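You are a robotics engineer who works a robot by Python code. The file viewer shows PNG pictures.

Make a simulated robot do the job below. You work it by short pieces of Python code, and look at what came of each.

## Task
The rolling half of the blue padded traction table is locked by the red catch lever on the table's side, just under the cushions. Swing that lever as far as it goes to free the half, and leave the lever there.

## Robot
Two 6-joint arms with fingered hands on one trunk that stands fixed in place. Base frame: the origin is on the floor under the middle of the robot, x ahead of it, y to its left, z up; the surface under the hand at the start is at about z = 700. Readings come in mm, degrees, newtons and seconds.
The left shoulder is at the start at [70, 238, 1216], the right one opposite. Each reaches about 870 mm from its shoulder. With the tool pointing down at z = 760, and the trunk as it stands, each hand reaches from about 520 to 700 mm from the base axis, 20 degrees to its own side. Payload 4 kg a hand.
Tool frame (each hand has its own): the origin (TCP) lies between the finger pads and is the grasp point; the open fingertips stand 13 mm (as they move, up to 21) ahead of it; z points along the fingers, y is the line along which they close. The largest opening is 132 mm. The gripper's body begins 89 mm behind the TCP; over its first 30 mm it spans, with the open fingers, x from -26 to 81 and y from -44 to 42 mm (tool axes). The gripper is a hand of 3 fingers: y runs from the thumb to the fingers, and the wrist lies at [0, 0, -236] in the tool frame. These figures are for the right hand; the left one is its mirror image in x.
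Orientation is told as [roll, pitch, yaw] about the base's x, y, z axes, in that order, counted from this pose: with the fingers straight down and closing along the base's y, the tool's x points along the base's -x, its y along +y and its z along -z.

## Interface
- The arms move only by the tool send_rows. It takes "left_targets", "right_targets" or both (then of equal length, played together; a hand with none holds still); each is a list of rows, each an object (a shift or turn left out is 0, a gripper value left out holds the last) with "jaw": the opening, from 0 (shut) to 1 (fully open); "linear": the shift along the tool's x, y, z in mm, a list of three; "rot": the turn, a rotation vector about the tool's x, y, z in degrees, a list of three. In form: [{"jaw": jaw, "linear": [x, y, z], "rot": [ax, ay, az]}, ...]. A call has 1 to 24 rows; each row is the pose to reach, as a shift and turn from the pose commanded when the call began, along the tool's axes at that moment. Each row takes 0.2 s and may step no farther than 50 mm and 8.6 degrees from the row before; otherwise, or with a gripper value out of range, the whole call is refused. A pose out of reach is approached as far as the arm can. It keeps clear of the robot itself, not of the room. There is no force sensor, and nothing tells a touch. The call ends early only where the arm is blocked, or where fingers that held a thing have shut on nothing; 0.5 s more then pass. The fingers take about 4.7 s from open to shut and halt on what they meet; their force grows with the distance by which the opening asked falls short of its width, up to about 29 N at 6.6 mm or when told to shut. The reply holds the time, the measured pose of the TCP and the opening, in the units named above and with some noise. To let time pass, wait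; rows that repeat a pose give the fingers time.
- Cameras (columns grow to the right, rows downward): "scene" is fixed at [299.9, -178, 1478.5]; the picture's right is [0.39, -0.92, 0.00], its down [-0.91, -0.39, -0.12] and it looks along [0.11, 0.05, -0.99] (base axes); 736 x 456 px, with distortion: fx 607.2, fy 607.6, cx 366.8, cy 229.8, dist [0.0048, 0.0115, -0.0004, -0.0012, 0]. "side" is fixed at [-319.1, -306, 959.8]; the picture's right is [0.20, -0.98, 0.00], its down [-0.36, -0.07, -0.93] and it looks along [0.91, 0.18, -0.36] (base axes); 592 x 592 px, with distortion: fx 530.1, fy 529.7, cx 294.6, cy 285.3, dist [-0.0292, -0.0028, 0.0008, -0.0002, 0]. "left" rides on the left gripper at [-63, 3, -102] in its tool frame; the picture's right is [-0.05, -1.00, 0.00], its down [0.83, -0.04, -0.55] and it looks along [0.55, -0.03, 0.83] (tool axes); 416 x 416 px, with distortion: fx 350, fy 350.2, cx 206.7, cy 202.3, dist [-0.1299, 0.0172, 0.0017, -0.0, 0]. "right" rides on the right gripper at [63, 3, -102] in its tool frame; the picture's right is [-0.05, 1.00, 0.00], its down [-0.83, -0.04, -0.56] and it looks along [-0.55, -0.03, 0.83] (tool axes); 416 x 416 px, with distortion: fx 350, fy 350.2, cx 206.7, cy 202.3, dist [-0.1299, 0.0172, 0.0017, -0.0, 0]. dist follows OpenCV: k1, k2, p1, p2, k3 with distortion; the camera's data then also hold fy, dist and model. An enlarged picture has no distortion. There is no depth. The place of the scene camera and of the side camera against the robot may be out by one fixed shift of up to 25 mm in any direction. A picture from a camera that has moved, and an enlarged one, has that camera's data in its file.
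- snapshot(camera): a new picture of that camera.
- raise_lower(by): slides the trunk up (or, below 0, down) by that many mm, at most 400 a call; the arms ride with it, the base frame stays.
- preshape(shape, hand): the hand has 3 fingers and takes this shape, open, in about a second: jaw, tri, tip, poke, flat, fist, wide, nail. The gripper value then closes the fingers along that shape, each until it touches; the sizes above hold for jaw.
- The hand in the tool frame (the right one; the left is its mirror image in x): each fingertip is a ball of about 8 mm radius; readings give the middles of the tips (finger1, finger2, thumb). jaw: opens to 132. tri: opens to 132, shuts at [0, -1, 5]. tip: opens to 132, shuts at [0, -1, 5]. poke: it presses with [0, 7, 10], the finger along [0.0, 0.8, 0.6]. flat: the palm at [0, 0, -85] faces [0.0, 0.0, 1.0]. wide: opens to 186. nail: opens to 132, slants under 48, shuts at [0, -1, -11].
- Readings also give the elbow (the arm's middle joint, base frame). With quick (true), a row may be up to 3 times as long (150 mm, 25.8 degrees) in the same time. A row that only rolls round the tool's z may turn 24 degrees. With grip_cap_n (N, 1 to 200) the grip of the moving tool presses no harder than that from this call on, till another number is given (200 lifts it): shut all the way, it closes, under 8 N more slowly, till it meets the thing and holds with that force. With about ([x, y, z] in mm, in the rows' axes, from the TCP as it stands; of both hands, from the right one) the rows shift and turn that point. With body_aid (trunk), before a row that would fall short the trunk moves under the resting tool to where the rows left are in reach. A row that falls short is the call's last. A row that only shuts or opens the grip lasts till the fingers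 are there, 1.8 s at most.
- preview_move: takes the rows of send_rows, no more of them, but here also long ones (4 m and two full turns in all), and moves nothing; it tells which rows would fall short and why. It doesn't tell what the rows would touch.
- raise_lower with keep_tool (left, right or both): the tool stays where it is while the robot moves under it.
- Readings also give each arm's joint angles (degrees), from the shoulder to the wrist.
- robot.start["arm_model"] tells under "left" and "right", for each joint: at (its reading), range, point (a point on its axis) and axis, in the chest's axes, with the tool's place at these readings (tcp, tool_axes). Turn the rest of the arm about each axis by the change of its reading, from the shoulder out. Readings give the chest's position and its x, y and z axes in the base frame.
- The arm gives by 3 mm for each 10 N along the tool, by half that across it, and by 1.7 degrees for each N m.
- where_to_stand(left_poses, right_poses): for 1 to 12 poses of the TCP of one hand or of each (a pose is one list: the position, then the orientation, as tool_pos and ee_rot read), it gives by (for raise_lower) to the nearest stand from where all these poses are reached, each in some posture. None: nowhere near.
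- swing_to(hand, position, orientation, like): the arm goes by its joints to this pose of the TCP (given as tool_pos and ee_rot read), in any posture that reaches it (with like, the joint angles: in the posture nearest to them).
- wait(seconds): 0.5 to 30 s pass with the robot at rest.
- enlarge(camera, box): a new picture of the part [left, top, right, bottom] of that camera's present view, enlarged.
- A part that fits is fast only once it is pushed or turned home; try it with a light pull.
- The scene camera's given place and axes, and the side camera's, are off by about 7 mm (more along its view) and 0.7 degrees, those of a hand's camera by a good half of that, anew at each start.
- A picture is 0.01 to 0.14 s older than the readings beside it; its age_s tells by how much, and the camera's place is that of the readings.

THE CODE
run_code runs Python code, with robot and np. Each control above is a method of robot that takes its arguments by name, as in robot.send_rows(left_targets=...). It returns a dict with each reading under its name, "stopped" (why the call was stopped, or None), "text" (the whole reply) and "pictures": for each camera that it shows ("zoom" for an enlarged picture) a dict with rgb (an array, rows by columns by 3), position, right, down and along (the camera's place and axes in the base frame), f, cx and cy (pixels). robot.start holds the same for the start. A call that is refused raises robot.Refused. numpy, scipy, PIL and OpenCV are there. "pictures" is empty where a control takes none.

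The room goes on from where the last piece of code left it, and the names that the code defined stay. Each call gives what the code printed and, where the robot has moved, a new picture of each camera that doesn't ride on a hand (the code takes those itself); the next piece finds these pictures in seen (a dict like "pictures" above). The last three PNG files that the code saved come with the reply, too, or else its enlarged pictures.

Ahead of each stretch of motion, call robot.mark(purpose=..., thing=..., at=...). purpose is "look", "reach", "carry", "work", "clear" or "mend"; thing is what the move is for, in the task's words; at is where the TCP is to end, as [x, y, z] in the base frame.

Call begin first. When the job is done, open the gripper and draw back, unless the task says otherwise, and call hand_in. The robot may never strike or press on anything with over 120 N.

Request:
begin()

```text
The code runs in /workdir/runs/start0.
clock: 0.0
left_tool_pos: [433.5, 237.0, 765.2]
left_ee_rot: [0.1, 0.1, 0.0]
left_gripper_width: 131.8
left_shape: jaw
left_fingertips: [[-12.0, 73.4, 5.2], [12.6, 74.5, 4.6], [-0.1, -74.6, 4.3]]
left_joint angles: [5.6, 0.0, 0.0, 108.7, 0.0, -114.3, 90.0]
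left_elbow: [130.6, 236.6, 897.9]
right_tool_pos: [403.7, -452.7, 766.0]
right_ee_rot: [0.1, 0.1, 0.1]
right_gripper_width: 131.8
right_shape: jaw
right_fingertips: [[11.5, 74.3, 5.0], [-11.2, 73.9, 4.8], [-0.1, -74.8, 3.8]]
right_joint angles: [-3.8, 48.7, 0.0, 101.5, 48.6, -93.8, -81.4]
right_elbow: [85.3, -479.3, 1003.0]
trunk travel left (down, up): [-661.0, 279.0]
chest position: [2.5, -1.3, 1215.0]
chest axes: [[1.0, 0.0004, -0.0018], [-0.0004, 1.0, 0.0009], [0.0018, -0.0009, 1.0]]
at 0 s; pictures: scene, side
```

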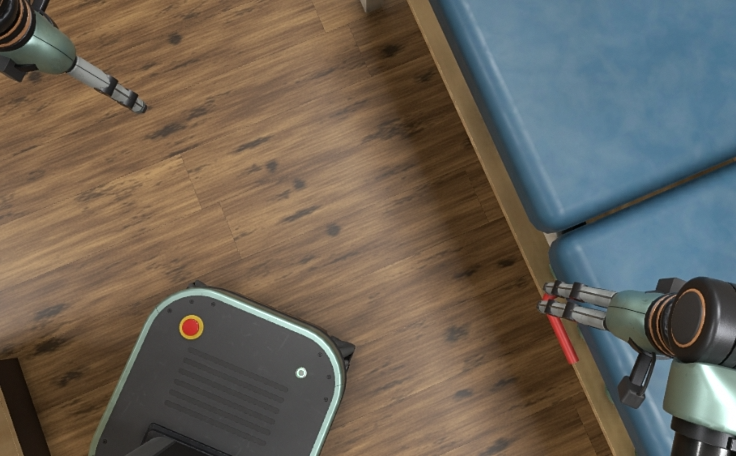

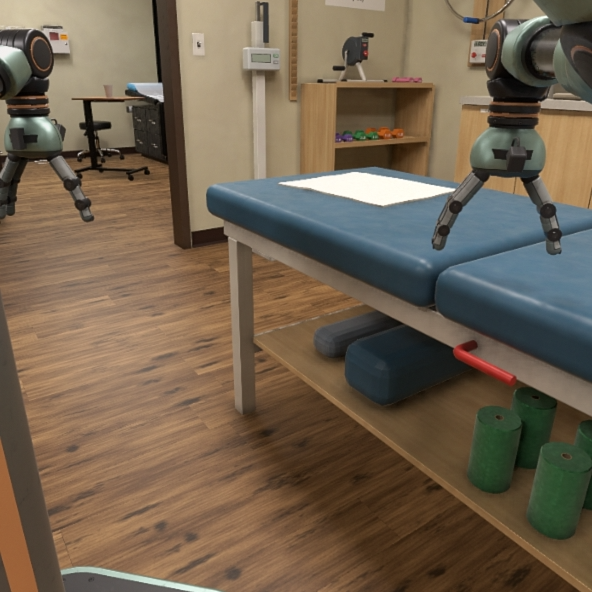

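```python
from PIL import Image
import json
print(robot.start.keys())
print(robot.start['arm_model'])
for k,v in robot.start['pictures'].items(): print(k,{a:b for a,b in v.items() if a!='rgb'})
z1=robot.enlarge(camera='side',box=[430,310,540,420])['pictures']['zoom']
z2=robot.enlarge(camera='scene',box=[505,270,615,380])['pictures']['zoom']
r0=robot.snapshot(camera='right')['pictures']['right']
for n,z in (('z1',z1),('z2',z2),('r0',r0)):
    Image.fromarray(z['rgb']).save(n+'.png'); print(z['rgb'].shape,{a:b for a,b in z.items() if a!='rgb'})
```

```text
dict_keys(['stopped', 'text', 'clock', 'left_tool_pos', 'left_ee_rot', 'left_gripper_width', 'left_shape', 'left_fingertips', 'left_joint angles', 'left_elbow', 'right_tool_pos', 'right_ee_rot', 'right_gripper_width', 'right_shape', 'right_fingertips', 'right_joint angles', 'right_elbow', 'trunk travel left (down, up)', 'chest position', 'chest axes', 'pictures', 'arm_model'])
{'left': {'at': [5.62, 0.0, 0.0, 108.75, 0.0, -114.33, 90.0], 'range': [[-66.0, 170.0], [-23.0, 147.0], [0.0, 0.0], [2.0, 144.0], [-164.0, 164.0], [-115.0, 115.0], [-172.0, 172.0]], 'point': [[67.8, 169.0, 0.4], [67.8, 238.8, 0.3], [77.4, 238.7, -95.3], [129.6, 238.5, -315.6], [233.9, 238.5, -301.0], [429.1, 238.6, -212.2], [429.2, 238.5, -267.2]], 'axis': [[0.0, -1.0, 0.0009], [0.995, 0.0001, 0.0998], [0.0, 0.0, 0.0], [0.0, -1.0, 0.0008], [-0.9102, -0.0004, -0.4143], [0.0, -1.0, 0.0008], [-0.0026, 0.0008, 1.0]], 'slides': [False, False, False, False, False, False, False], 'tcp': [429.7, 238.4, -448.5], 'tool_axes': [[-1.0, 0.0, -0.0026], [0.0, 1.0, -0.0008], [0.0026, -0.0008, -1.0]]}, 'right': {'at': [-3.81, 48.67, 0.0, 101.5, 48.65, -93.8, -81.45], 'range': [[-66.0, 170.0], [-23.0, 147.0], [0.0, 0.0], [2.0, 144.0], [-164.0, 164.0], [-115.0, 115.0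], [-172.0, 172.0]], 'point': [[67.8, -166.8, 0.7], [67.8, -236.6, 0.8], [63.7, -308.9, -62.5], [84.0, -477.5, -212.2], [188.3, -484.4, -225.0], [399.9, -452.3, -210.5], [400.0, -452.4, -265.5]], 'axis': [[0.0, -1.0, 0.0009], [-0.9979, 0.0001, 0.0647], [0.0, 0.0, 0.0], [0.0486, -0.6597, 0.75], [0.9864, 0.1497, 0.0677], [0.15, -0.9887, 0.0016], [0.0018, -0.0013, -1.0]], 'slides': [False, False, False, False, False, False, False], 'tcp': [400.3, -452.6, -446.8], 'tool_axes': [[-1.0, -0.0012, -0.0018], [-0.0012, 1.0, -0.0013], [0.0018, -0.0013, -1.0]]}}
scene {'position': array([ 299.9, -178. , 1478.5]), 'right': array([ 0.3898, -0.9209,  0.    ]), 'down': array([-0.9139, -0.3869, -0.123 ]), 'along': array([ 0.1132,  0.0479, -0.9924]), 'f': 607.2, 'cx': 366.8, 'cy': 229.8, 'fy': 607.6, 'dist': array([ 0.0048,  0.0115, -0.0004, -0.0012,  0.    ]), 'model': 'radial', 'age_s': 0.031}
right {'position': array([ 340.9, -452.3,  867.1]), 'right': array([0.0515, 0.9986, 0.001 ]), 'down': array([ 0.8317, -0.0434,  0.5535]), 'along': array([ 0.5528, -0.0277, -0.8328]), 'f': 350.0, 'cx': 206.7, 'cy': 202.3, 'fy': 350.2, 'dist': array([-0.1299,  0.0172,  0.0017, -0.    ,  0.    ]), 'model': 'radial', 'age_s': 0.022}
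left {'position': array([496.3, 239.7, 867.2]), 'right': array([ 0.0538, -0.9985, -0.0023]), 'down': array([-0.8296, -0.046 ,  0.5566]), 'along': array([-0.5559, -0.0279, -0.8308]), 'f': 350.0, 'cx': 206.7, 'cy': 202.3, 'fy': 350.2, 'dist': array([-0.1299,  0.0172,  0.0017, -0.    ,  0.    ]), 'model': 'radial', 'age_s': 0.029}
side {'position': array([-319.1, -306. ,  959.8]), 'right': array([ 0.1958, -0.9806,  0.    ]), 'down': array([-0.3568, -0.0712, -0.9314]), 'along': array([ 0.9134,  0.1824, -0.3639]), 'f': 530.1, 'cx': 294.6, 'cy': 285.3, 'fy': 529.7, 'dist': array([-0.0292, -0.0028,  0.0008, -0.0002,  0.    ]), 'model': 'radial', 'age_s': 0.025}
(592, 592, 3) {'position': array([-319.1, -306. ,  959.8]), 'right': array([ 0.1958, -0.9806,  0.    ]), 'down': array([-0.3568, -0.0712, -0.9314]), 'along': array([ 0.9134,  0.1824, -0.3639]), 'f': 2807.8, 'cx': -718.9, 'cy': -129.2, 'age_s': 0.025}
(454, 736, 3) {'position': array([ 299.9, -178. , 1478.5]), 'right': array([ 0.3898, -0.9209,  0.    ]), 'down': array([-0.9139, -0.3869, -0.123 ]), 'along': array([ 0.1132,  0.0479, -0.9924]), 'f': 2510.5, 'cx': -431.3, 'cy': -166.4, 'age_s': 0.031}
(416, 416, 3) {'position': array([ 340.9, -452.3,  867.1]), 'right': array([0.0515, 0.9986, 0.001 ]), 'down': array([ 0.8317, -0.0434,  0.5535]), 'along': array([ 0.5528, -0.0277, -0.8328]), 'f': 350.0, 'cx': 206.7, 'cy': 202.3, 'fy': 350.2, 'dist': array([-0.1299,  0.0172,  0.0017, -0.    ,  0.    ]), 'model': 'radial', 'age_s': 0.022}
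at 0 s; pictures: z1.png, z2.png, r0.png
```

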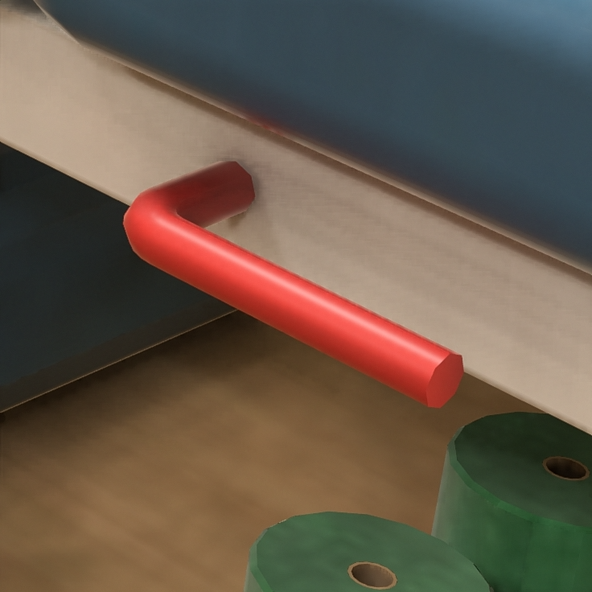

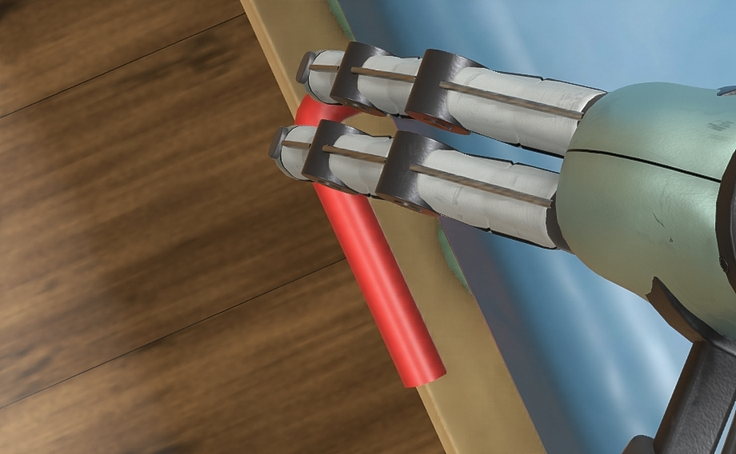

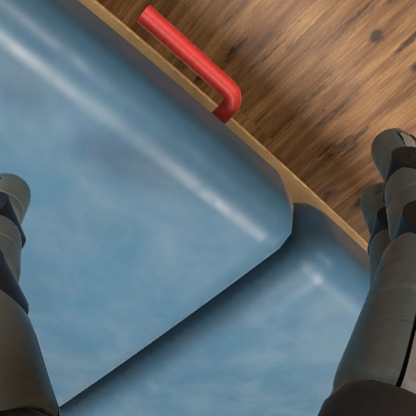

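```python
import cv2
z3=robot.enlarge(camera='right',box=[120,0,260,140])['pictures']['zoom']
Image.fromarray(z3['rgb']).save('z3.png'); print(z3['rgb'].shape,{a:b for a,b in z3.items() if a!='rgb'})
z4=robot.enlarge(camera='side',box=[330,230,592,492])['pictures']['zoom']
Image.fromarray(z4['rgb']).save('z4.png')
def ray(p,u,v):
    if 'dist' in p:
        K=np.array([[p['f'],0,p['cx']],[0,p['fy'],p['cy']],[0,0,1]])
        x,y=cv2.undistortPoints(np.array([[[u,v]]],float),K,np.array(p['dist']))[0,0]
    else: x,y=(u-p['cx'])/p['f'],(v-p['cy'])/p['f']
    d=np.array(p['right'])*x+np.array(p['down'])*y+np.array(p['along'])
    return np.array(p['position'],float),d/np.linalg.norm(d)
def tri(*rs):
    A=sum(np.eye(3)-np.outer(d,d) for o,d in rs); b=sum((np.eye(3)-np.outer(d,d))@o for o,d in rs)
    P=np.linalg.solve(A,b)
    return P,[round(float(np.linalg.norm(np.cross(P-o,d))),1) for o,d in rs]
def proj(p,P):
    q=np.array(P,float)-p['position']; x,y,z=q@p['right'],q@p['down'],q@p['along']
    if 'dist' in p:
        K=np.array([[p['f'],0,p['cx']],[0,p['fy'],p['cy']],[0,0,1]])
        return cv2.projectPoints(np.array([[x,y,z]]),np.zeros(3),np.zeros(3),K,np.array(p['dist']))[0][0,0]
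    return np.array([p['cx']+p['f']*x/z,p['cy']+p['f']*y/z])
```

```text
(416, 416, 3) {'position': array([ 340.9, -452.3,  867.1]), 'right': array([0.0515, 0.9986, 0.001 ]), 'down': array([ 0.8317, -0.0434,  0.5535]), 'along': array([ 0.5528, -0.0277, -0.8328]), 'f': 958.0, 'cx': 256.8, 'cy': 587.3, 'age_s': 0.022}
at 0 s; pictures: z3.png, z4.png
```

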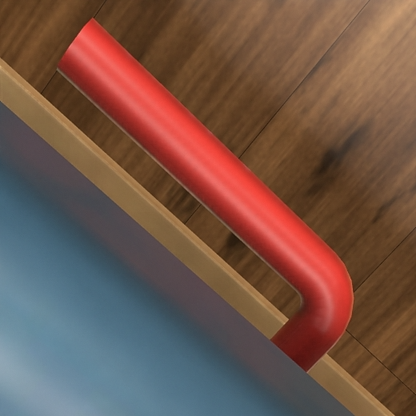

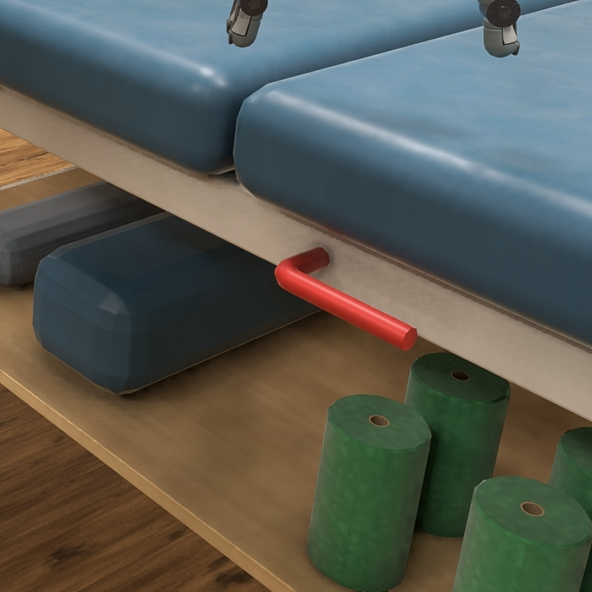

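```python
E=tri(ray(z1,445,380),ray(z2,424.5,381),ray(z3,76,43));print('end',E)
print(tri(ray(z1,445,380),ray(z2,424.5,381)),tri(ray(z1,445,380),ray(z3,76,43)),tri(ray(z2,424.5,381),ray(z3,76,43)))
C=tri(ray(z1,140,217),ray(z2,306,110),ray(z3,341,293));print('corner',C)
def onz(r,z):
    o,d=r; return o+d*(z-o[2])/d[2]
for z in (E[0][2],):
    print('side',onz(ray(z1,445,380),z),onz(ray(z1,140,217),z),onz(ray(z1,237,187),z))
    print('scene',onz(ray(z2,424.5,381),z),onz(ray(z2,340,195),z))
    print('right',onz(ray(z3,76,43),z),onz(ray(z3,341,293),z),onz(ray(z3,290,355),z))
S=robot.start['pictures']
print('shelf',onz(ray(S['scene'],407,0),250),onz(ray(S['scene'],613,455),250))
print('shelf',onz(ray(z3,0,101),250),onz(ray(z3,358,415),250))
# fingertip check
from scipy.spatial.transform import Rotation as Ro
R0=np.diag([-1.,1,-1])
def Rof(rpy): return Ro.from_euler('xyz',rpy,degrees=True).as_matrix()@R0
def rpyof(R): return Ro.from_matrix(R@R0.T).as_euler('xyz',degrees=True)
for h in ('left','right'):
    R=Rof(robot.start[h+'_ee_rot']);P=np.array(robot.start[h+'_tool_pos'])
    for t in robot.start[h+'_fingertips']:
        w=P+R@t;print(h,w,proj(z2,w),proj(z4,w),proj(S['scene'],w),proj(S['side'],w))
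```

```text
end (array([ 350.88587482, -488.59820414,  576.71300429]), [11.7, 9.6, 14.3])
(array([ 341.25917157, -479.79206972,  583.07085297]), [5.7, 5.7]) (array([ 360.7960613 , -490.59694616,  570.89220719]), [11.1, 11.1]) (array([ 353.30117222, -510.01663854,  515.75038138]), [9.2, 9.2])
corner (array([ 421.98265517, -418.08508327,  576.4634043 ]), [11.3, 8.3, 14.4])
side [ 349.46002841 -476.39702321  576.71300429] [ 424.52404527 -407.09873247  576.71300429] [ 448.95276824 -436.30646124  576.71300429]
scene [ 341.31455646 -488.01461263  576.71300429] [ 390.42387093 -437.54809628  576.71300429]
right [ 358.75129409 -500.76351711  576.71300429] [ 428.30611745 -431.04373657  576.71300429] [ 446.88004497 -447.06547024  576.71300429]
shelf [928.81356889  -5.29515222 250.        ] [ 220.33477487 -732.67972447  250.        ]
shelf [ 405.60335171 -603.71866405  250.        ] [ 611.41035735 -395.64058311  250.        ]
left [445.49112962 310.40896391 760.10717881] [-1741.97518713  -945.61588465] [-685.19097114  -49.08637151] [47.99246725 40.20957418] [ 24.07327146 207.73528054]
left [420.89221763 311.50791504 760.75203192] [-1783.38292644  -875.5040133 ] [-709.10496044  -42.56081394] [37.91857638 57.25504644] [ 13.57134498 210.69690332]
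left [433.5922677  162.40761853 760.76963727] [-1313.57963751  -725.4170681 ] [-513.51949455  -37.20047625] [152.81323493  94.16542653] [ 99.89009355 212.68796346]
right [ 392.06184181 -378.41158578  761.14976421] [345.32410148 120.83693259] [270.7323001   19.52849993] [554.52527591 299.27943478] [451.3794933  237.97542162]
right [ 414.76281925 -378.77231413  761.30944651] [374.95491907  47.46452599] [268.605426    9.2315733] [561.69080941 281.52467037] [450.42062795 233.36184475]
right [ 403.9236784  -527.49297735  762.06928668] [857.32590763 289.71740848] [532.01226907  26.38736398] [678.58575558 340.23572683] [567.04671151 241.37103413]
at 0 s; pictures: none, as the robot has not moved
```

```python
a=robot.enlarge(camera='side',box=[420,150,580,310])['pictures']['zoom']
b=robot.enlarge(camera='side',box=[0,140,120,260])['pictures']['zoom']
c=robot.enlarge(camera='scene',box=[0,20,180,132])['pictures']['zoom']
tips={}
for h in ('left','right'):
    R=Rof(robot.start[h+'_ee_rot']);P=np.array(robot.start[h+'_tool_pos'])
    tips[h]=[P+R@t for t in robot.start[h+'_fingertips']]
for n,z in (('a',a),('b',b),('c',c)):
    im=z['rgb'].copy()
    for h in tips:
        for w in tips[h]:
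            u=proj(z,w); 
            if 0<u[0]<800 and 0<u[1]<800: print(n,h,u); cv2.circle(im,(int(u[0]),int(u[1])),3,(255,255,0),-1)
    Image.fromarray(im).save(n+'.png')
```

```text
a right [114.75650285 327.17766468]
a right [111.28410692 310.36660562]
a right [541.32970743 338.37564373]
b left [121.81101461 334.31239006]
b left [ 70.04304338 348.43863526]
b left [493.43801293 360.04246279]
c left [199.11465606  83.7031427 ]
c left [158.48377574 152.499631  ]
c left [619.47298982 299.77076456]
at 0 s; pictures: a.png, b.png, c.png
```

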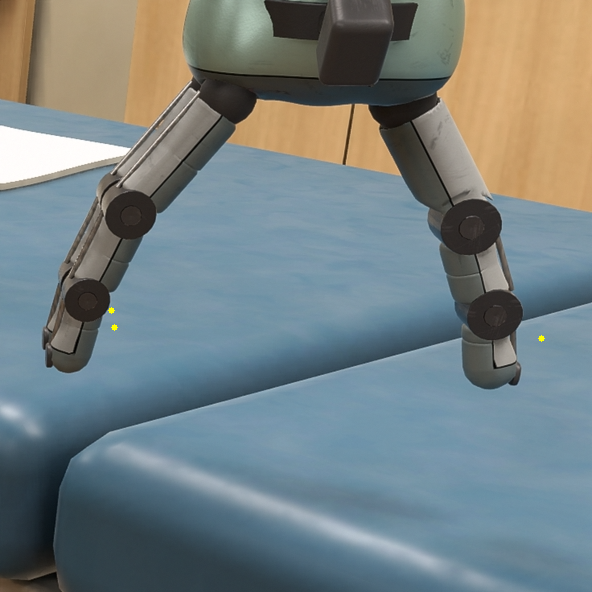

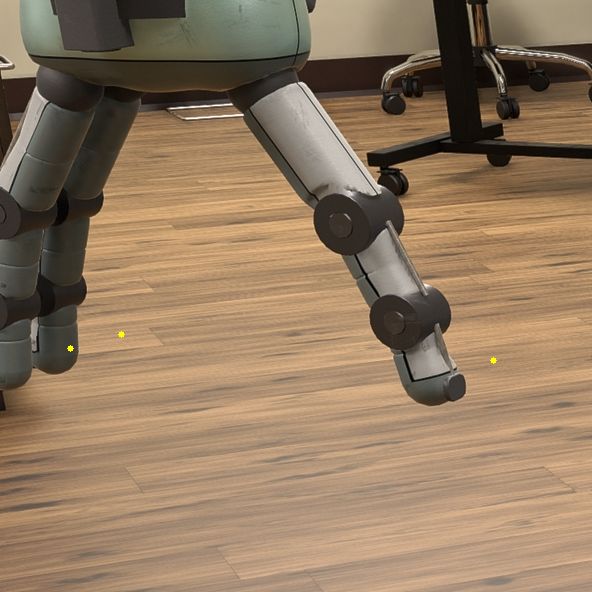

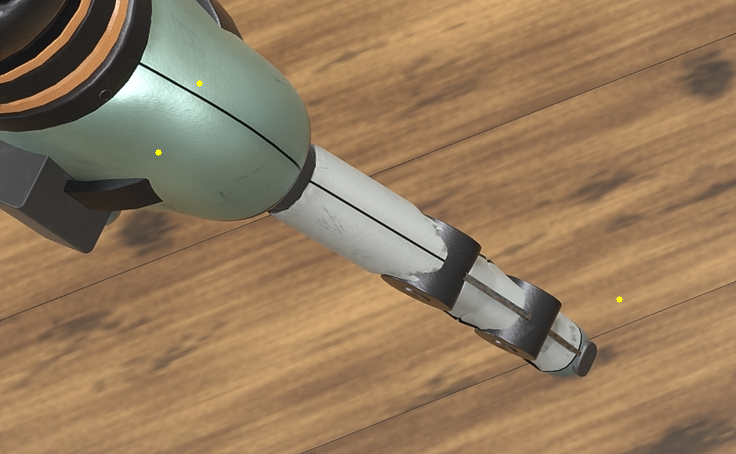

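```python
from scipy.optimize import least_squares
def adj(p,dp,dr):
    q=dict(p);R=Ro.from_rotvec(np.radians(dr)).as_matrix()
    q['position']=np.array(p['position'])+dp
    for k in('right','down','along'): q[k]=R@np.array(p[k])
    return q
def cams(x):
    return {'side':(x[0:3]+x[3:6],x[6:9]),'scene':(x[0:3]+x[9:12],x[12:15]),'right':(x[15:18],x[18:21])}
known=[('side',a,tips['right'][0],(71,352)),('side',a,tips['right'][2],(487,365)),('side',b,tips['left'][2],(428,378)),('side',b,tips['left'][0],(54,350)),('side',b,tips['left'][1],(7,366)),
('scene',c,tips['left'][2],(562,348)),('scene',z2,tips['right'][0],(298,152)),('scene',z2,tips['right'][1],(326,77))]
def geo(x):
    C=x[21:24];yaw=np.radians(x[24]);L=x[25];s=x[26]
    u=np.array([np.cos(yaw),np.sin(yaw),0]);n=np.array([-u[1],u[0],0])
    return C,C-L*u,C-s*n,u,n
def res(x):
    cm=cams(x);r=[]
    for k,p,w,uv in known: r+=list((proj(adj(p,*cm[k]),w)-uv)/3)
    C,E,B,u,n=geo(x)
    for k,p,w,uv,s in [('side',z1,E,(445,380),2),('scene',z2,E,(424.5,381),2),('right',z3,E,(76,43),2),('side',z1,C,(140,217),4),('right',z3,C,(341,293),4),('scene',z2,C,(308,112),8),('side',z1,B,(237,187),3)]:
        r+=list((proj(adj(p,*cm[k]),w)-uv)/s)
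    for k,p,A_,B_,uv in [('scene',z2,C,E,(348,215)),('right',z3,C,E,(215,175)),('right',z3,C,B,(290,355))]:
        pa,pb=proj(adj(p,*cm[k]),A_),proj(adj(p,*cm[k]),B_);d=(pb-pa)/np.linalg.norm(pb-pa);e=np.array(uv)-pa
        r.append((d[0]*e[1]-d[1]*e[0])/2)
    r+=list(x[0:3]/15)+list(x[3:6]/4)+list(x[6:9]/.4)+list(x[9:12]/4)+list(x[12:15]/.4)+list(x[15:18]/2.3)+list(x[18:21]/.25)
    return np.array(r)
x0=np.r_[np.zeros(21),422,-418,576,45,100,38]
sol=least_squares(res,x0);x=sol.x
np.set_printoptions(precision=2,suppress=True)
print(x,sol.fun);print(geo(x));print(np.sqrt(np.diag(np.linalg.inv(sol.jac.T@sol.jac)))[21:])
cm=cams(x)
p1,p2=onz(ray(adj(S['scene'],*cm['scene']),407,0),250),onz(ray(adj(S['scene'],*cm['scene']),613,455),250);print(np.degrees(np.arctan2(*(p1-p2)[[1,0]])))
p1,p2=onz(ray(adj(z3,*cm['right']),358,415),250),onz(ray(adj(z3,*cm['right']),0,101),250);print(np.degrees(np.arctan2(*(p1-p2)[[1,0]])))
l0=robot.snapshot(camera='left')['pictures']['left'];Image.fromarray(l0['rgb']).save('l0.png')
```

```text
[   8.03   -8.79    3.63   -1.07   -1.66    3.56   -0.37   -0.04   -0.42
    1.64    1.03   -3.3    -0.06   -0.49   -0.65   -2.51    4.16    1.43
    0.25    0.12    0.01  424.15 -425.06  586.13   44.92   97.7    41.68] [-1.6  -0.43  1.04 -0.29  0.8   0.29  0.84  0.07 -1.29 -0.39  0.38 -0.39
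 -0.63  0.14 -0.37  0.53 -0.01 -0.65 -0.1  -0.28 -0.21 -0.45  0.27  2.01
  0.98  1.1  -0.14  1.06 -0.   -0.    0.72 -0.27  0.01  0.54 -0.59  0.24
 -0.27 -0.41  0.89 -0.92 -0.1  -1.05  0.41  0.26 -0.83 -0.14 -1.22 -1.62
 -1.09  1.81  0.62  1.01  0.47  0.02]
(array([ 424.15, -425.06,  586.13]), array([ 354.96, -494.05,  586.13]), array([ 453.58, -454.57,  586.13]), array([0.71, 0.71, 0.  ]), array([-0.71,  0.71,  0.  ]))
[1.61 0.9  1.51 0.49 0.89 1.79]
45.0253030070929
45.29570511056981
at 0 s; pictures: l0.png
```

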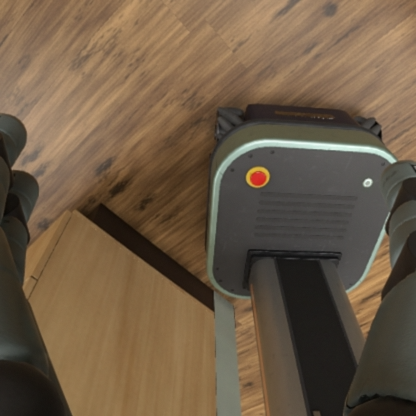

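```python
C,E,B,u,n=geo(x); u=np.array([1,1,0])/2**.5; n=np.array([-1,1,0])/2**.5; up=np.array([0,0,1.])
def tab(P): P=np.array(P)-C; return np.array([P@u,P@n,P[2]])
def line_nz(k,p,uv):
    o,d=ray(adj(p,*cm[k]),*uv); o=tab(o); d=np.array([d@u,d@n,d[2]]); return o,d
for k,p,uv in [('right',z3,(150,240)),('scene',z2,(500,365)),('side',z1,(400,185)),('side',z1,(400,200)),('side',z1,(520,398))]:
    o,d=line_nz(k,p,uv)
    if k=='side': print(k,[(nn,round(o[2]+d[2]*(nn-o[1])/d[1],1)) for nn in(-42,-20,-10,0)])
    else: print(k,[(zz,round(o[1]+d[1]*(zz-o[2])/d[2],1)) for zz in(40,70,100)])
print('wood corner',tri(ray(l0,76,210),ray(adj(S['scene'],*cm['scene']),0,385)), tri(ray(l0,101,203),ray(adj(S['scene'],*cm['scene']),18,358)))
AM=robot.start['arm_model']['right']
def fk(q,dz=0):
    P=np.array(AM['tcp'],float);R=np.array(AM['tool_axes'],float).T;el=np.array(AM['point'][3],float)
    for i in range(6,-1,-1):
        ax=np.array(AM['axis'][i]);
        if not ax.any(): continue
        M=Ro.from_rotvec(ax/np.linalg.norm(ax)*np.radians(q[i]-AM['at'][i])).as_matrix();p=np.array(AM['point'][i])
        P=p+M@(P-p);R=M@R
        if i<3: el=p+M@(el-p)
    o=np.array([2.5,-1.3,1215+dz]);return P+o,R,el+o
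idx=[0,1,3,4,5,6];rg=np.array(AM['range'])[idx]
def ik(P,R,q0,dz=0):
    def f(v):
        q=np.zeros(7);q[idx]=v;p,r,_=fk(q,dz);return np.r_[p-P,300*Ro.from_matrix(r@R.T).as_rotvec()]
    s=least_squares(f,np.clip(np.array(q0)[idx],rg[:,0]+.1,rg[:,1]-.1),bounds=(rg[:,0],rg[:,1]));q=np.zeros(7);q[idx]=s.x
    return q,np.linalg.norm(s.fun)
Rg=np.c_[-u,-up,-n]
Rs=Rof(robot.start['right_ee_rot']);Ps=np.array(robot.start['right_tool_pos'])
from scipy.spatial.transform import Slerp
for name,RG in (('thumb top',Rg),('fingers top',np.c_[u,up,-n])):
    print(name,rpyof(RG));q=np.array(AM['at'])
    Pp=C-72*u+60*n+up*180
    sl=Slerp([0,1],Ro.from_matrix([Rs,RG]))
    for t in np.linspace(0,1,9):
        q,e=ik(Ps+(Pp-Ps)*t,sl(t).as_matrix(),q);print(' ',t,q.round(),round(e,1),fk(q)[2].round())
    for th in range(0,181,20):
        M=Ro.from_rotvec(-n*np.radians(th)).as_matrix()
        q,e=ik(C+M@(-72*u),M@RG,q,-180);print(' ',th,q.round(),round(e,1),fk(q,-180)[2].round())
```

```text
right [(40, np.float64(-15.7)), (70, np.float64(-8.2)), (100, np.float64(-0.8))]
scene [(40, np.float64(-14.1)), (70, np.float64(-4.8)), (100, np.float64(4.5))]
side [(-42, np.float64(22.6)), (-20, np.float64(35.0)), (-10, np.float64(40.6)), (0, np.float64(46.2))]
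side [(-42, np.float64(18.4)), (-20, np.float64(30.8)), (-10, np.float64(36.5)), (0, np.float64(42.2))]
side [(-42, np.float64(-21.7)), (-20, np.float64(-7.8)), (-10, np.float64(-1.5)), (0, np.float64(4.8))]
wood corner (array([-240.13,  652.54, -163.4 ]), [27.5, 27.5]) (array([-107.11,  531.86,   -3.58]), [1.0, 1.0])
thumb top [-90.   0.  45.]
  0.0 [ -3.  48.   0. 101.  48. -94. -82.] 0.0 [  88. -476. 1000.]
  0.125 [ -9.  46.   0. 111.  34. -93. -81.] 0.0 [  64. -467.  989.]
  0.25 [-15.  39.   0. 118.  16. -93. -84.] 0.0 [  37. -442.  969.]
  0.375 [-20.  30.   0. 122.  -5. -89. -90.] 0.0 [   3. -400.  946.]
  0.5 [-26.  20.   0. 123. -25. -79. -95.] 0.0 [ -35. -350.  933.]
  0.625 [-32.  12.   0. 120. -44. -66. -95.] 0.0 [ -67. -305.  933.]
  0.75 [-35.   7.   0. 115. -65. -54. -86.] 0.0 [ -90. -277.  939.]
  0.875 [-37.   5.   0. 108. -88. -50. -69.] 0.0 [-100. -267.  944.]
  1.0 [ -37.    5.    0.   99. -110.  -52.  -53.] 0.0 [ -99. -268.  944.]
  0 [ -31.   13.    0.   95. -101.  -52.  -56.] 0.0 [ -64. -308.  752.]
  20 [ -28.   11.    0.   88. -106.  -52.  -31.] 0.0 [ -50. -298.  743.]
  40 [ -24.    9.    0.   82. -110.  -52.   -7.] 0.0 [ -32. -286.  734.]
  60 [ -20.    6.    0.   76. -114.  -53.   15.] 0.0 [ -12. -272.  726.]
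  80 [ -17.    4.    0.   72. -117.  -54.   36.] 0.0 [   7. -259.  721.]
  100 [ -14.    1.    0.   70. -118.  -54.   54.] 0.0 [  22. -246.  718.]
  120 [ -12.   -1.    0.   70. -118.  -53.   71.] 0.0 [  31. -234.  716.]
  140 [ -12.   -3.    0.   74. -118.  -52.   87.] 0.0 [  33. -224.  716.]
  160 [ -13.   -4.    0.   79. -116.  -50.  102.] 0.0 [  29. -216.  717.]
  180 [ -14.   -5.    0.   85. -113.  -49.  116.] 0.0 [  20. -212.  719.]
fingers top [  90.    0. -135.]
  0.0 [ -3.  48.   0. 101.  48. -94. -82.] 0.0 [  88. -476. 1000.]
  0.125 [-24.  69.   0. 109.  62. -60. -59.] 0.0 [  50. -536. 1097.]
  0.25 [-49.  90.   0. 114.  40. -24.  -9.] 13.9 [  90. -558. 1194.]
  0.375 [-61.  90.   0. 117. -25. -28.  62.] 16.8 [  85. -558. 1190.]
  0.5 [-61.  75.   0. 118. -46. -35.  78.] 0.0 [  12. -548. 1150.]
  0.625 [-54.  47.   0. 116. -63. -32.  80.] 0.0 [ -86. -474. 1063.]
  0.75 [-49.  29.   0. 111. -85. -34.  98.] 0.0 [-120. -393. 1007.]
  0.875 [ -43.   15.    0.  105. -102.  -42.  115.] 0.0 [-120. -322.  970.]
  1.0 [ -37.    5.    0.   99. -110.  -52.  127.] 0.0 [ -99. -268.  944.]
  0 [ -31.   13.    0.   95. -101.  -52.  124.] 0.0 [ -64. -308.  752.]
  20 [ -28.   11.    0.   88. -106.  -52.  149.] 0.0 [ -50. -298.  743.]
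  40 [ -24.    8.    0.   82. -110.  -52.  172.] 1.8 [ -33. -285.  734.]
  60 [-24.   6.   0.  90. -97. -48. 172.] 50.2 [ -29. -272.  731.]
  80 [-22.   4.   0.  96. -82. -46. 172.] 92.1 [ -23. -261.  728.]
  100 [-21.   2.   0. 103. -69. -45. 172.] 129.8 [ -16. -251.  726.]
  120 [-20.  -1.   0. 110. -58. -46. 172.] 165.9 [ -10. -233.  724.]
  140 [-21.  -8.   0. 119. -51. -45. 172.] 201.8 [ -15. -192.  729.]
  160 [-29. -23.   0. 131. -44. -36. 172.] 230.8 [ -46. -113.  763.]
  180 [-14.  -5.   0.  85.  67.  49. 116.] 0.0 [  20. -212.  719.]
at 0 s; pictures: none, as the robot has not moved
```

```python
cmdP,cmdR=Ps.copy(),Rs.copy()
def rows_for(poses,jaws=None):
    rows=[]
    for i,(P,R) in enumerate(poses):
        r={'linear':[float(v) for v in cmdR.T@(P-cmdP)],'rot':[float(v) for v in Ro.from_matrix(cmdR.T@R).as_rotvec(degrees=True)]}
        if jaws is not None: r['jaw']=float(jaws[i])
        rows.append(r)
    return rows
def report(r):
    P=np.array(r['right_tool_pos']);R=Rof(r['right_ee_rot'])
    print('stop',r['stopped'],'t',r['clock'],'P',P,'tab',tab(P),'err tool',cmdR.T@(P-cmdP),'rot err',Ro.from_matrix(cmdR.T@R).as_rotvec(degrees=True),'w',r['right_gripper_width'],r['right_fingertips'],r['right_joint angles'])
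def go(poses,jaws=None,**kw):
    global cmdP,cmdR
    r=robot.send_rows(right_targets=rows_for(poses,jaws),**kw)
    cmdP,cmdR=poses[-1][0].copy(),poses[-1][1].copy();report(r);return r
Pp=C-70*u+60*n+up*180
sl=Slerp([0,1],Ro.from_matrix([Rs,Rg]));N=19
ts=[(lambda t:t*t*(3-2*t))((i+1)/N) for i in range(N)]
poses=[(Ps+(Pp-Ps)*t,sl(t).as_matrix()) for t in ts]
jaws=[1-(1-36/132)*(i+1)/N for i in range(N)]
pv=robot.preview_move(right_targets=rows_for(poses,jaws));print(pv['text'])
```

```text
every row is in reach
right fingertips at the last pose, as now bent (base frame): [[326.0, -445.0, 693.0], [343.0, -428.0, 693.0], [333.0, -435.0, 842.0]]
at 0 s; pictures: scene, side
```

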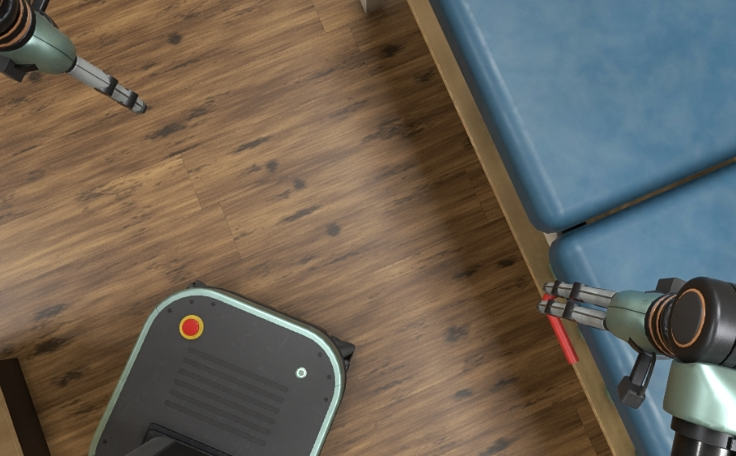

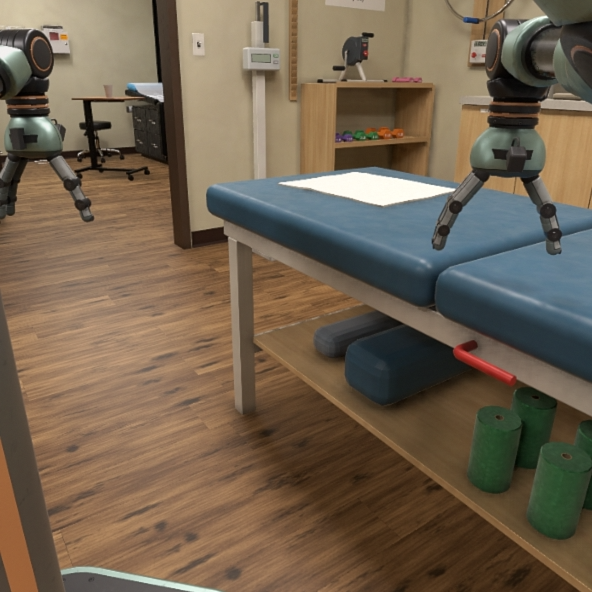

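```python
robot.mark(purpose='reach',thing='red catch lever',at=[float(v) for v in Pp-180*up])
r=go(poses,jaws)
if r['stopped'] is None and np.linalg.norm(np.array(r['right_tool_pos'])-Pp)<6:
    r=robot.raise_lower(by=-180);cmdP=cmdP-180*up;report(r);print(r['text'])
h1=robot.snapshot(camera='right')['pictures']['right']
im=cv2.resize(h1['rgb'],None,fx=2,fy=2,interpolation=cv2.INTER_CUBIC)
for w in (C,E,B):
    q=proj(h1,w);print(q);cv2.circle(im,(int(q[0]*2),int(q[1]*2)),3,(255,255,0),-1)
Image.fromarray(im).save('h1.png')
```

```text
stop None t 5.0 P [ 330.9 -432.2  767.1] tab [-70.99  60.89 180.97] err tool [ 0.99 -0.97 -0.89] rot err [-0.3 -0.2 -0.2] w 35.7 [[12.3, 25.3, 5.8], [-11.8, 25.5, 4.7], [-0.2, -26.9, 3.2]] [-37.5, 5.4, 0.0, 99.2, -109.7, -52.1, -53.3]
stop None t 7.8 P [ 330.4 -434.1  587.6] tab [-72.68  59.9    1.47] err tool [ 2.68 -1.47  0.1 ] rot err [-0.2 -0.2 -0.2] w 35.7 [[12.3, 25.3, 5.8], [-11.8, 25.5, 4.7], [-0.2, -26.9, 3.2]] [-37.6, 5.5, 0.0, 99.3, -109.6, -52.1, -53.4]
clock: 7.8
left_tool_pos: [431.4, 236.5, 586.3]
left_ee_rot: [0.1, 0.1, 0.0]
left_gripper_width: 131.8
left_shape: jaw
left_fingertips: [[-12.0, 73.4, 5.2], [12.6, 74.5, 4.6], [-0.1, -74.6, 4.3]]
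left_joint angles: [5.8, -0.1, 0.0, 108.6, -0.2, -114.4, 90.0]
left_elbow: [129.0, 236.5, 722.1]
right_tool_pos: [330.4, -434.1, 587.6]
right_ee_rot: [-89.8, 0.2, 45.2]
right_gripper_width: 35.7
right_shape: jaw
right_fingertips: [[12.3, 25.3, 5.8], [-11.8, 25.5, 4.7], [-0.2, -26.9, 3.2]]
right_joint angles: [-37.6, 5.5, 0.0, 99.3, -109.6, -52.1, -53.4]
right_elbow: [-99.2, -269.2, 765.7]
trunk travel left (down, up): [-481.0, 459.0]
chest position: [0.7, 0.4, 1035.6]
chest axes: [[1.0, 0.0, -0.0009], [0.0, 1.0, 0.0002], [0.0009, -0.0002, 1.0]]
[219.33 240.28]
[212.96  73.71]
[217.44 201.71]
at 8 s; pictures: scene, side, h1.png
```

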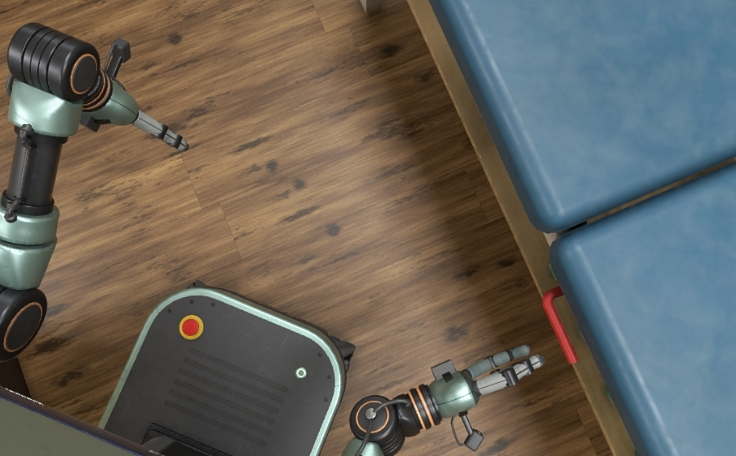

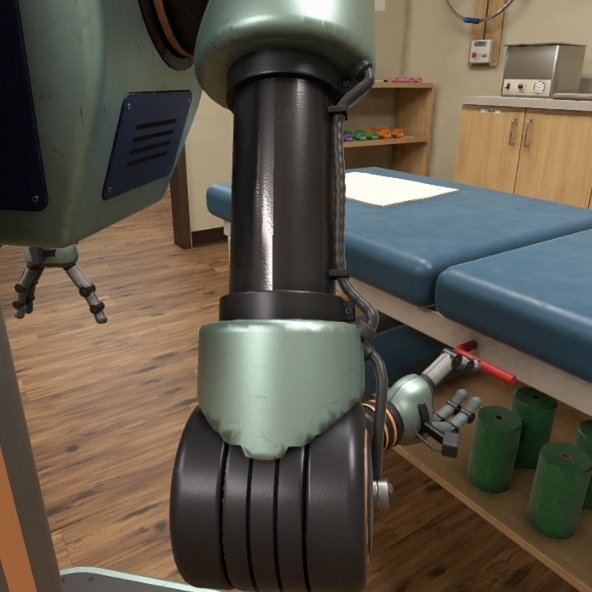

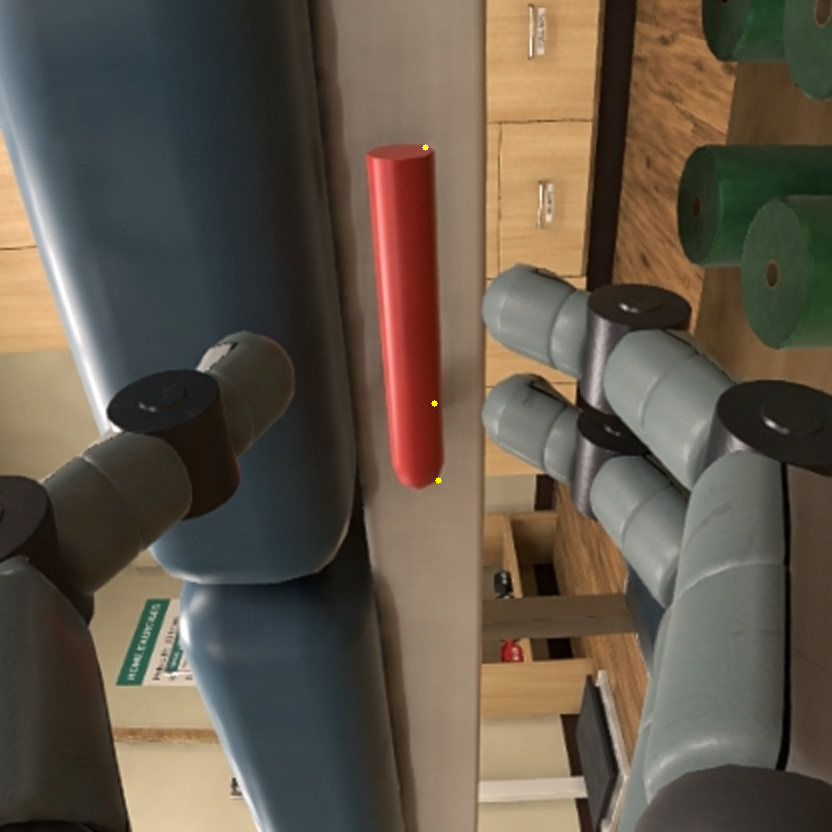

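```python
P1=np.array(r['right_tool_pos']);R1=Rof(r['right_ee_rot']);t1=[P1+R1@t for t in r['right_fingertips']]
h1z=robot.enlarge(camera='right',box=[90,60,310,280])['pictures']['zoom']
s1=robot.enlarge(camera='scene',box=[470,275,630,385])['pictures']['zoom']
d1=robot.enlarge(camera='side',box=[425,320,535,430])['pictures']['zoom']
for nm,z in (('h1z',h1z),('s1',adj(s1,*cm['scene'])),('d1',adj(d1,*cm['side']))):
    k=2 if nm=='h1z' else 1
    im=cv2.resize(z['rgb'],None,fx=k,fy=k,interpolation=cv2.INTER_CUBIC)
    for w in t1+[C,E,B]:
        q=proj(z,w)*k;print(nm,q);cv2.circle(im,(int(q[0]),int(q[1])),2,(255,255,0),-1)
    Image.fromarray(im).save(nm+'.png')
```

```text
h1z [739.15 337.06]
h1z [725.02 559.92]
h1z [192.26 492.57]
h1z [487.83 679.55]
h1z [465.03  63.85]
h1z [480.91 539.06]
s1 [291.58 380.2 ]
s1 [260.34 318.31]
s1 [311.45 362.23]
s1 [348.32  99.97]
s1 [465.65 359.73]
s1 [454.84  54.52]
d1 [282.06 447.66]
d1 [201.85 405.55]
d1 [261.33 248.19]
d1 [167.8  171.64]
d1 [471.69 325.3 ]
d1 [263.7  133.59]
at 8 s; pictures: h1z.png, s1.png, d1.png
```

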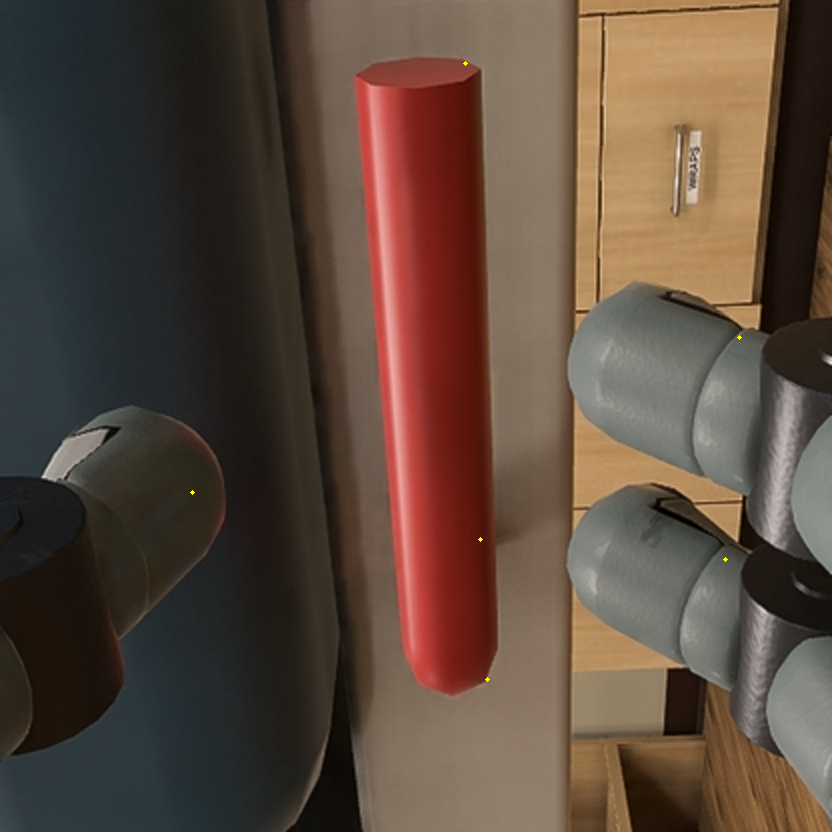

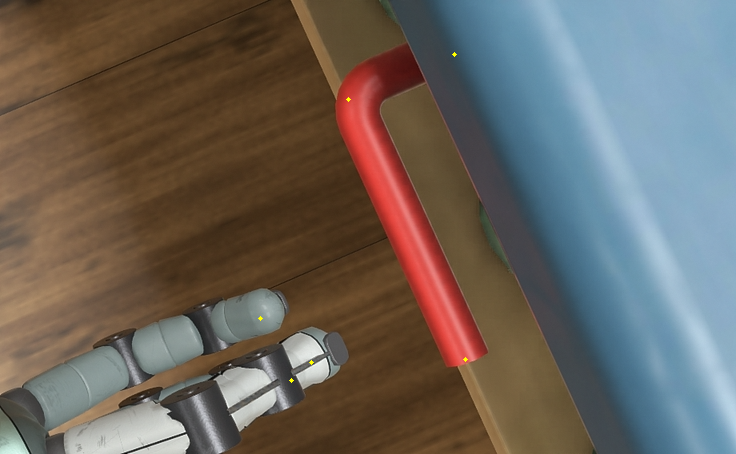

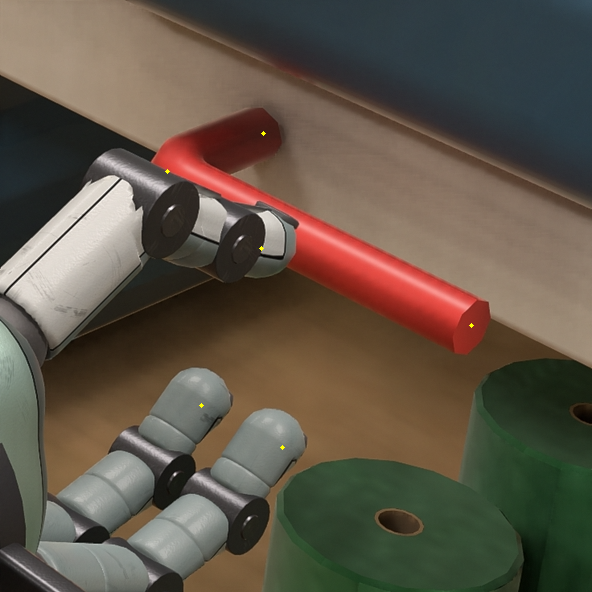

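```python
def hadj(p,R,x):  # hand camera error is fixed in the tool frame
    return adj(p,R@Rs.T@x[15:18],R@Rs.T@x[18:21])
def res2(x):
    r=list(res(x));cm=cams(x);C,E,B,u,n=geo(x)
    hz=hadj(h1z,R1,x)
    for w,uv,s in [(t1[0],(642,358),20),(t1[1],(637,555),20),(t1[2],(143,490),15),(E,(419,73),5),(C,(451,668),10)]:
        r+=list((proj(hz,w)*2-uv)/s)
    for k,p,w,uv in [('scene',s1,t1[1],(262,311)),('scene',s1,t1[2],(314,353)),('side',d1,t1[0],(275,438)),('side',d1,t1[1],(201,397)),('side',d1,t1[2],(264,245))]:
        r+=list((proj(adj(p,*cm[k]),w)-uv)/4)
    r.append((x[24]-45)/.3)
    return np.array(r)
sol=least_squares(res2,x);x2=sol.x;print(x2,sol.fun);print(geo(x2));print(tab(geo(x2)[0]))
```

```text
[   8.39   -7.      4.73   -3.11   -1.46    3.69   -0.39    0.03   -0.57
    3.7     0.96   -3.36   -0.17   -0.27   -0.71   -2.49    5.93    5.08
   -0.05    0.35   -0.    423.7  -424.97  585.83   44.94   98.64   42.39] [-1.76 -0.68  0.32 -0.61  1.05  0.15  0.86 -0.05 -1.21 -0.48  0.55 -0.32
 -0.47 -0.38 -0.23  0.05  0.4  -0.85 -0.06 -0.58 -0.6  -0.83 -0.21  1.64
  0.6   0.82 -0.24  0.76 -0.3  -0.75  0.85 -0.22 -0.88  0.56 -0.47  0.32
 -0.78 -0.36  0.92 -0.99  0.09 -1.44  0.93  0.24 -0.84 -0.41 -0.67 -1.77
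 -1.08  2.58  2.21 -0.19  1.4  -0.01  1.21 -0.41  1.13  0.38  0.31  0.51
  0.56  0.76  0.43  1.31 -0.36  0.82 -0.59  1.38  1.45  1.39 -0.07  1.17
 -0.95 -0.03 -0.21]
(array([ 423.7 , -424.97,  585.83]), array([ 353.87, -494.64,  585.83]), array([ 453.64, -454.98,  585.83]), array([0.71, 0.71, 0.  ]), array([-0.71,  0.71,  0.  ]))
[-0.26  0.39 -0.3 ]
at 8 s; pictures: none, as the robot has not moved
```

```python
C,E,B,_,_=geo(x2);cm=cams(x2)
cmdP,cmdR=P1.copy(),R1.copy()
G=C-72*u+1*n
robot.mark(purpose='reach',thing='red catch lever',at=[float(v) for v in G])
N=7;ts=[(lambda t:t*t*(3-2*t))((i+1)/N) for i in range(N)]
sl=Slerp([0,1],Ro.from_matrix([R1,Rg]))
r=go([(P1+(G-P1)*t,sl(t).as_matrix()) for t in ts],[31/132]*N)
rfree=r
if r['stopped'] is None and np.linalg.norm(np.array(r['right_tool_pos'])-G)<3:
    r=go([(G,Rg)],[0],grip_cap_n=20)
def looks(boxs=[405,310,545,450]):
    h=robot.snapshot(camera='right')['pictures']['right'];Image.fromarray(cv2.resize(h['rgb'],None,fx=2,fy=2,interpolation=cv2.INTER_CUBIC)).save('h.png')
    s=robot.enlarge(camera='scene',box=[470,275,630,385])['pictures']['zoom'];Image.fromarray(s['rgb']).save('s.png')
    d=robot.enlarge(camera='side',box=boxs)['pictures']['zoom'];Image.fromarray(d['rgb']).save('d.png')
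    return h,s,d
L0=looks()
```

```text
stop None t 9.6 P [ 371.8 -473.4  585.7] tab [-70.94   2.45  -0.13] err tool [-1.06  0.13 -1.45] rot err [0.2 0.1 0.1] w 31.0 [[11.7, 23.0, 5.2], [-12.2, 22.7, 5.4], [0.1, -23.1, 4.2]] [-30.8, 12.1, 0.0, 94.5, -101.7, -51.8, -55.3]
stop None t 11.3 P [ 373.2 -474.2  585.9] tab [-70.52   0.9    0.07] err tool [-1.48 -0.07  0.1 ] rot err [ 0.3  0.2 -0. ] w 12.2 [[11.7, 13.3, 5.1], [-12.1, 13.6, 5.0], [-0.1, -13.1, 4.0]] [-30.8, 12.2, 0.0, 94.6, -101.5, -51.8, -55.5]
at 11 s; pictures: scene, side, h.png, s.png, d.png
```

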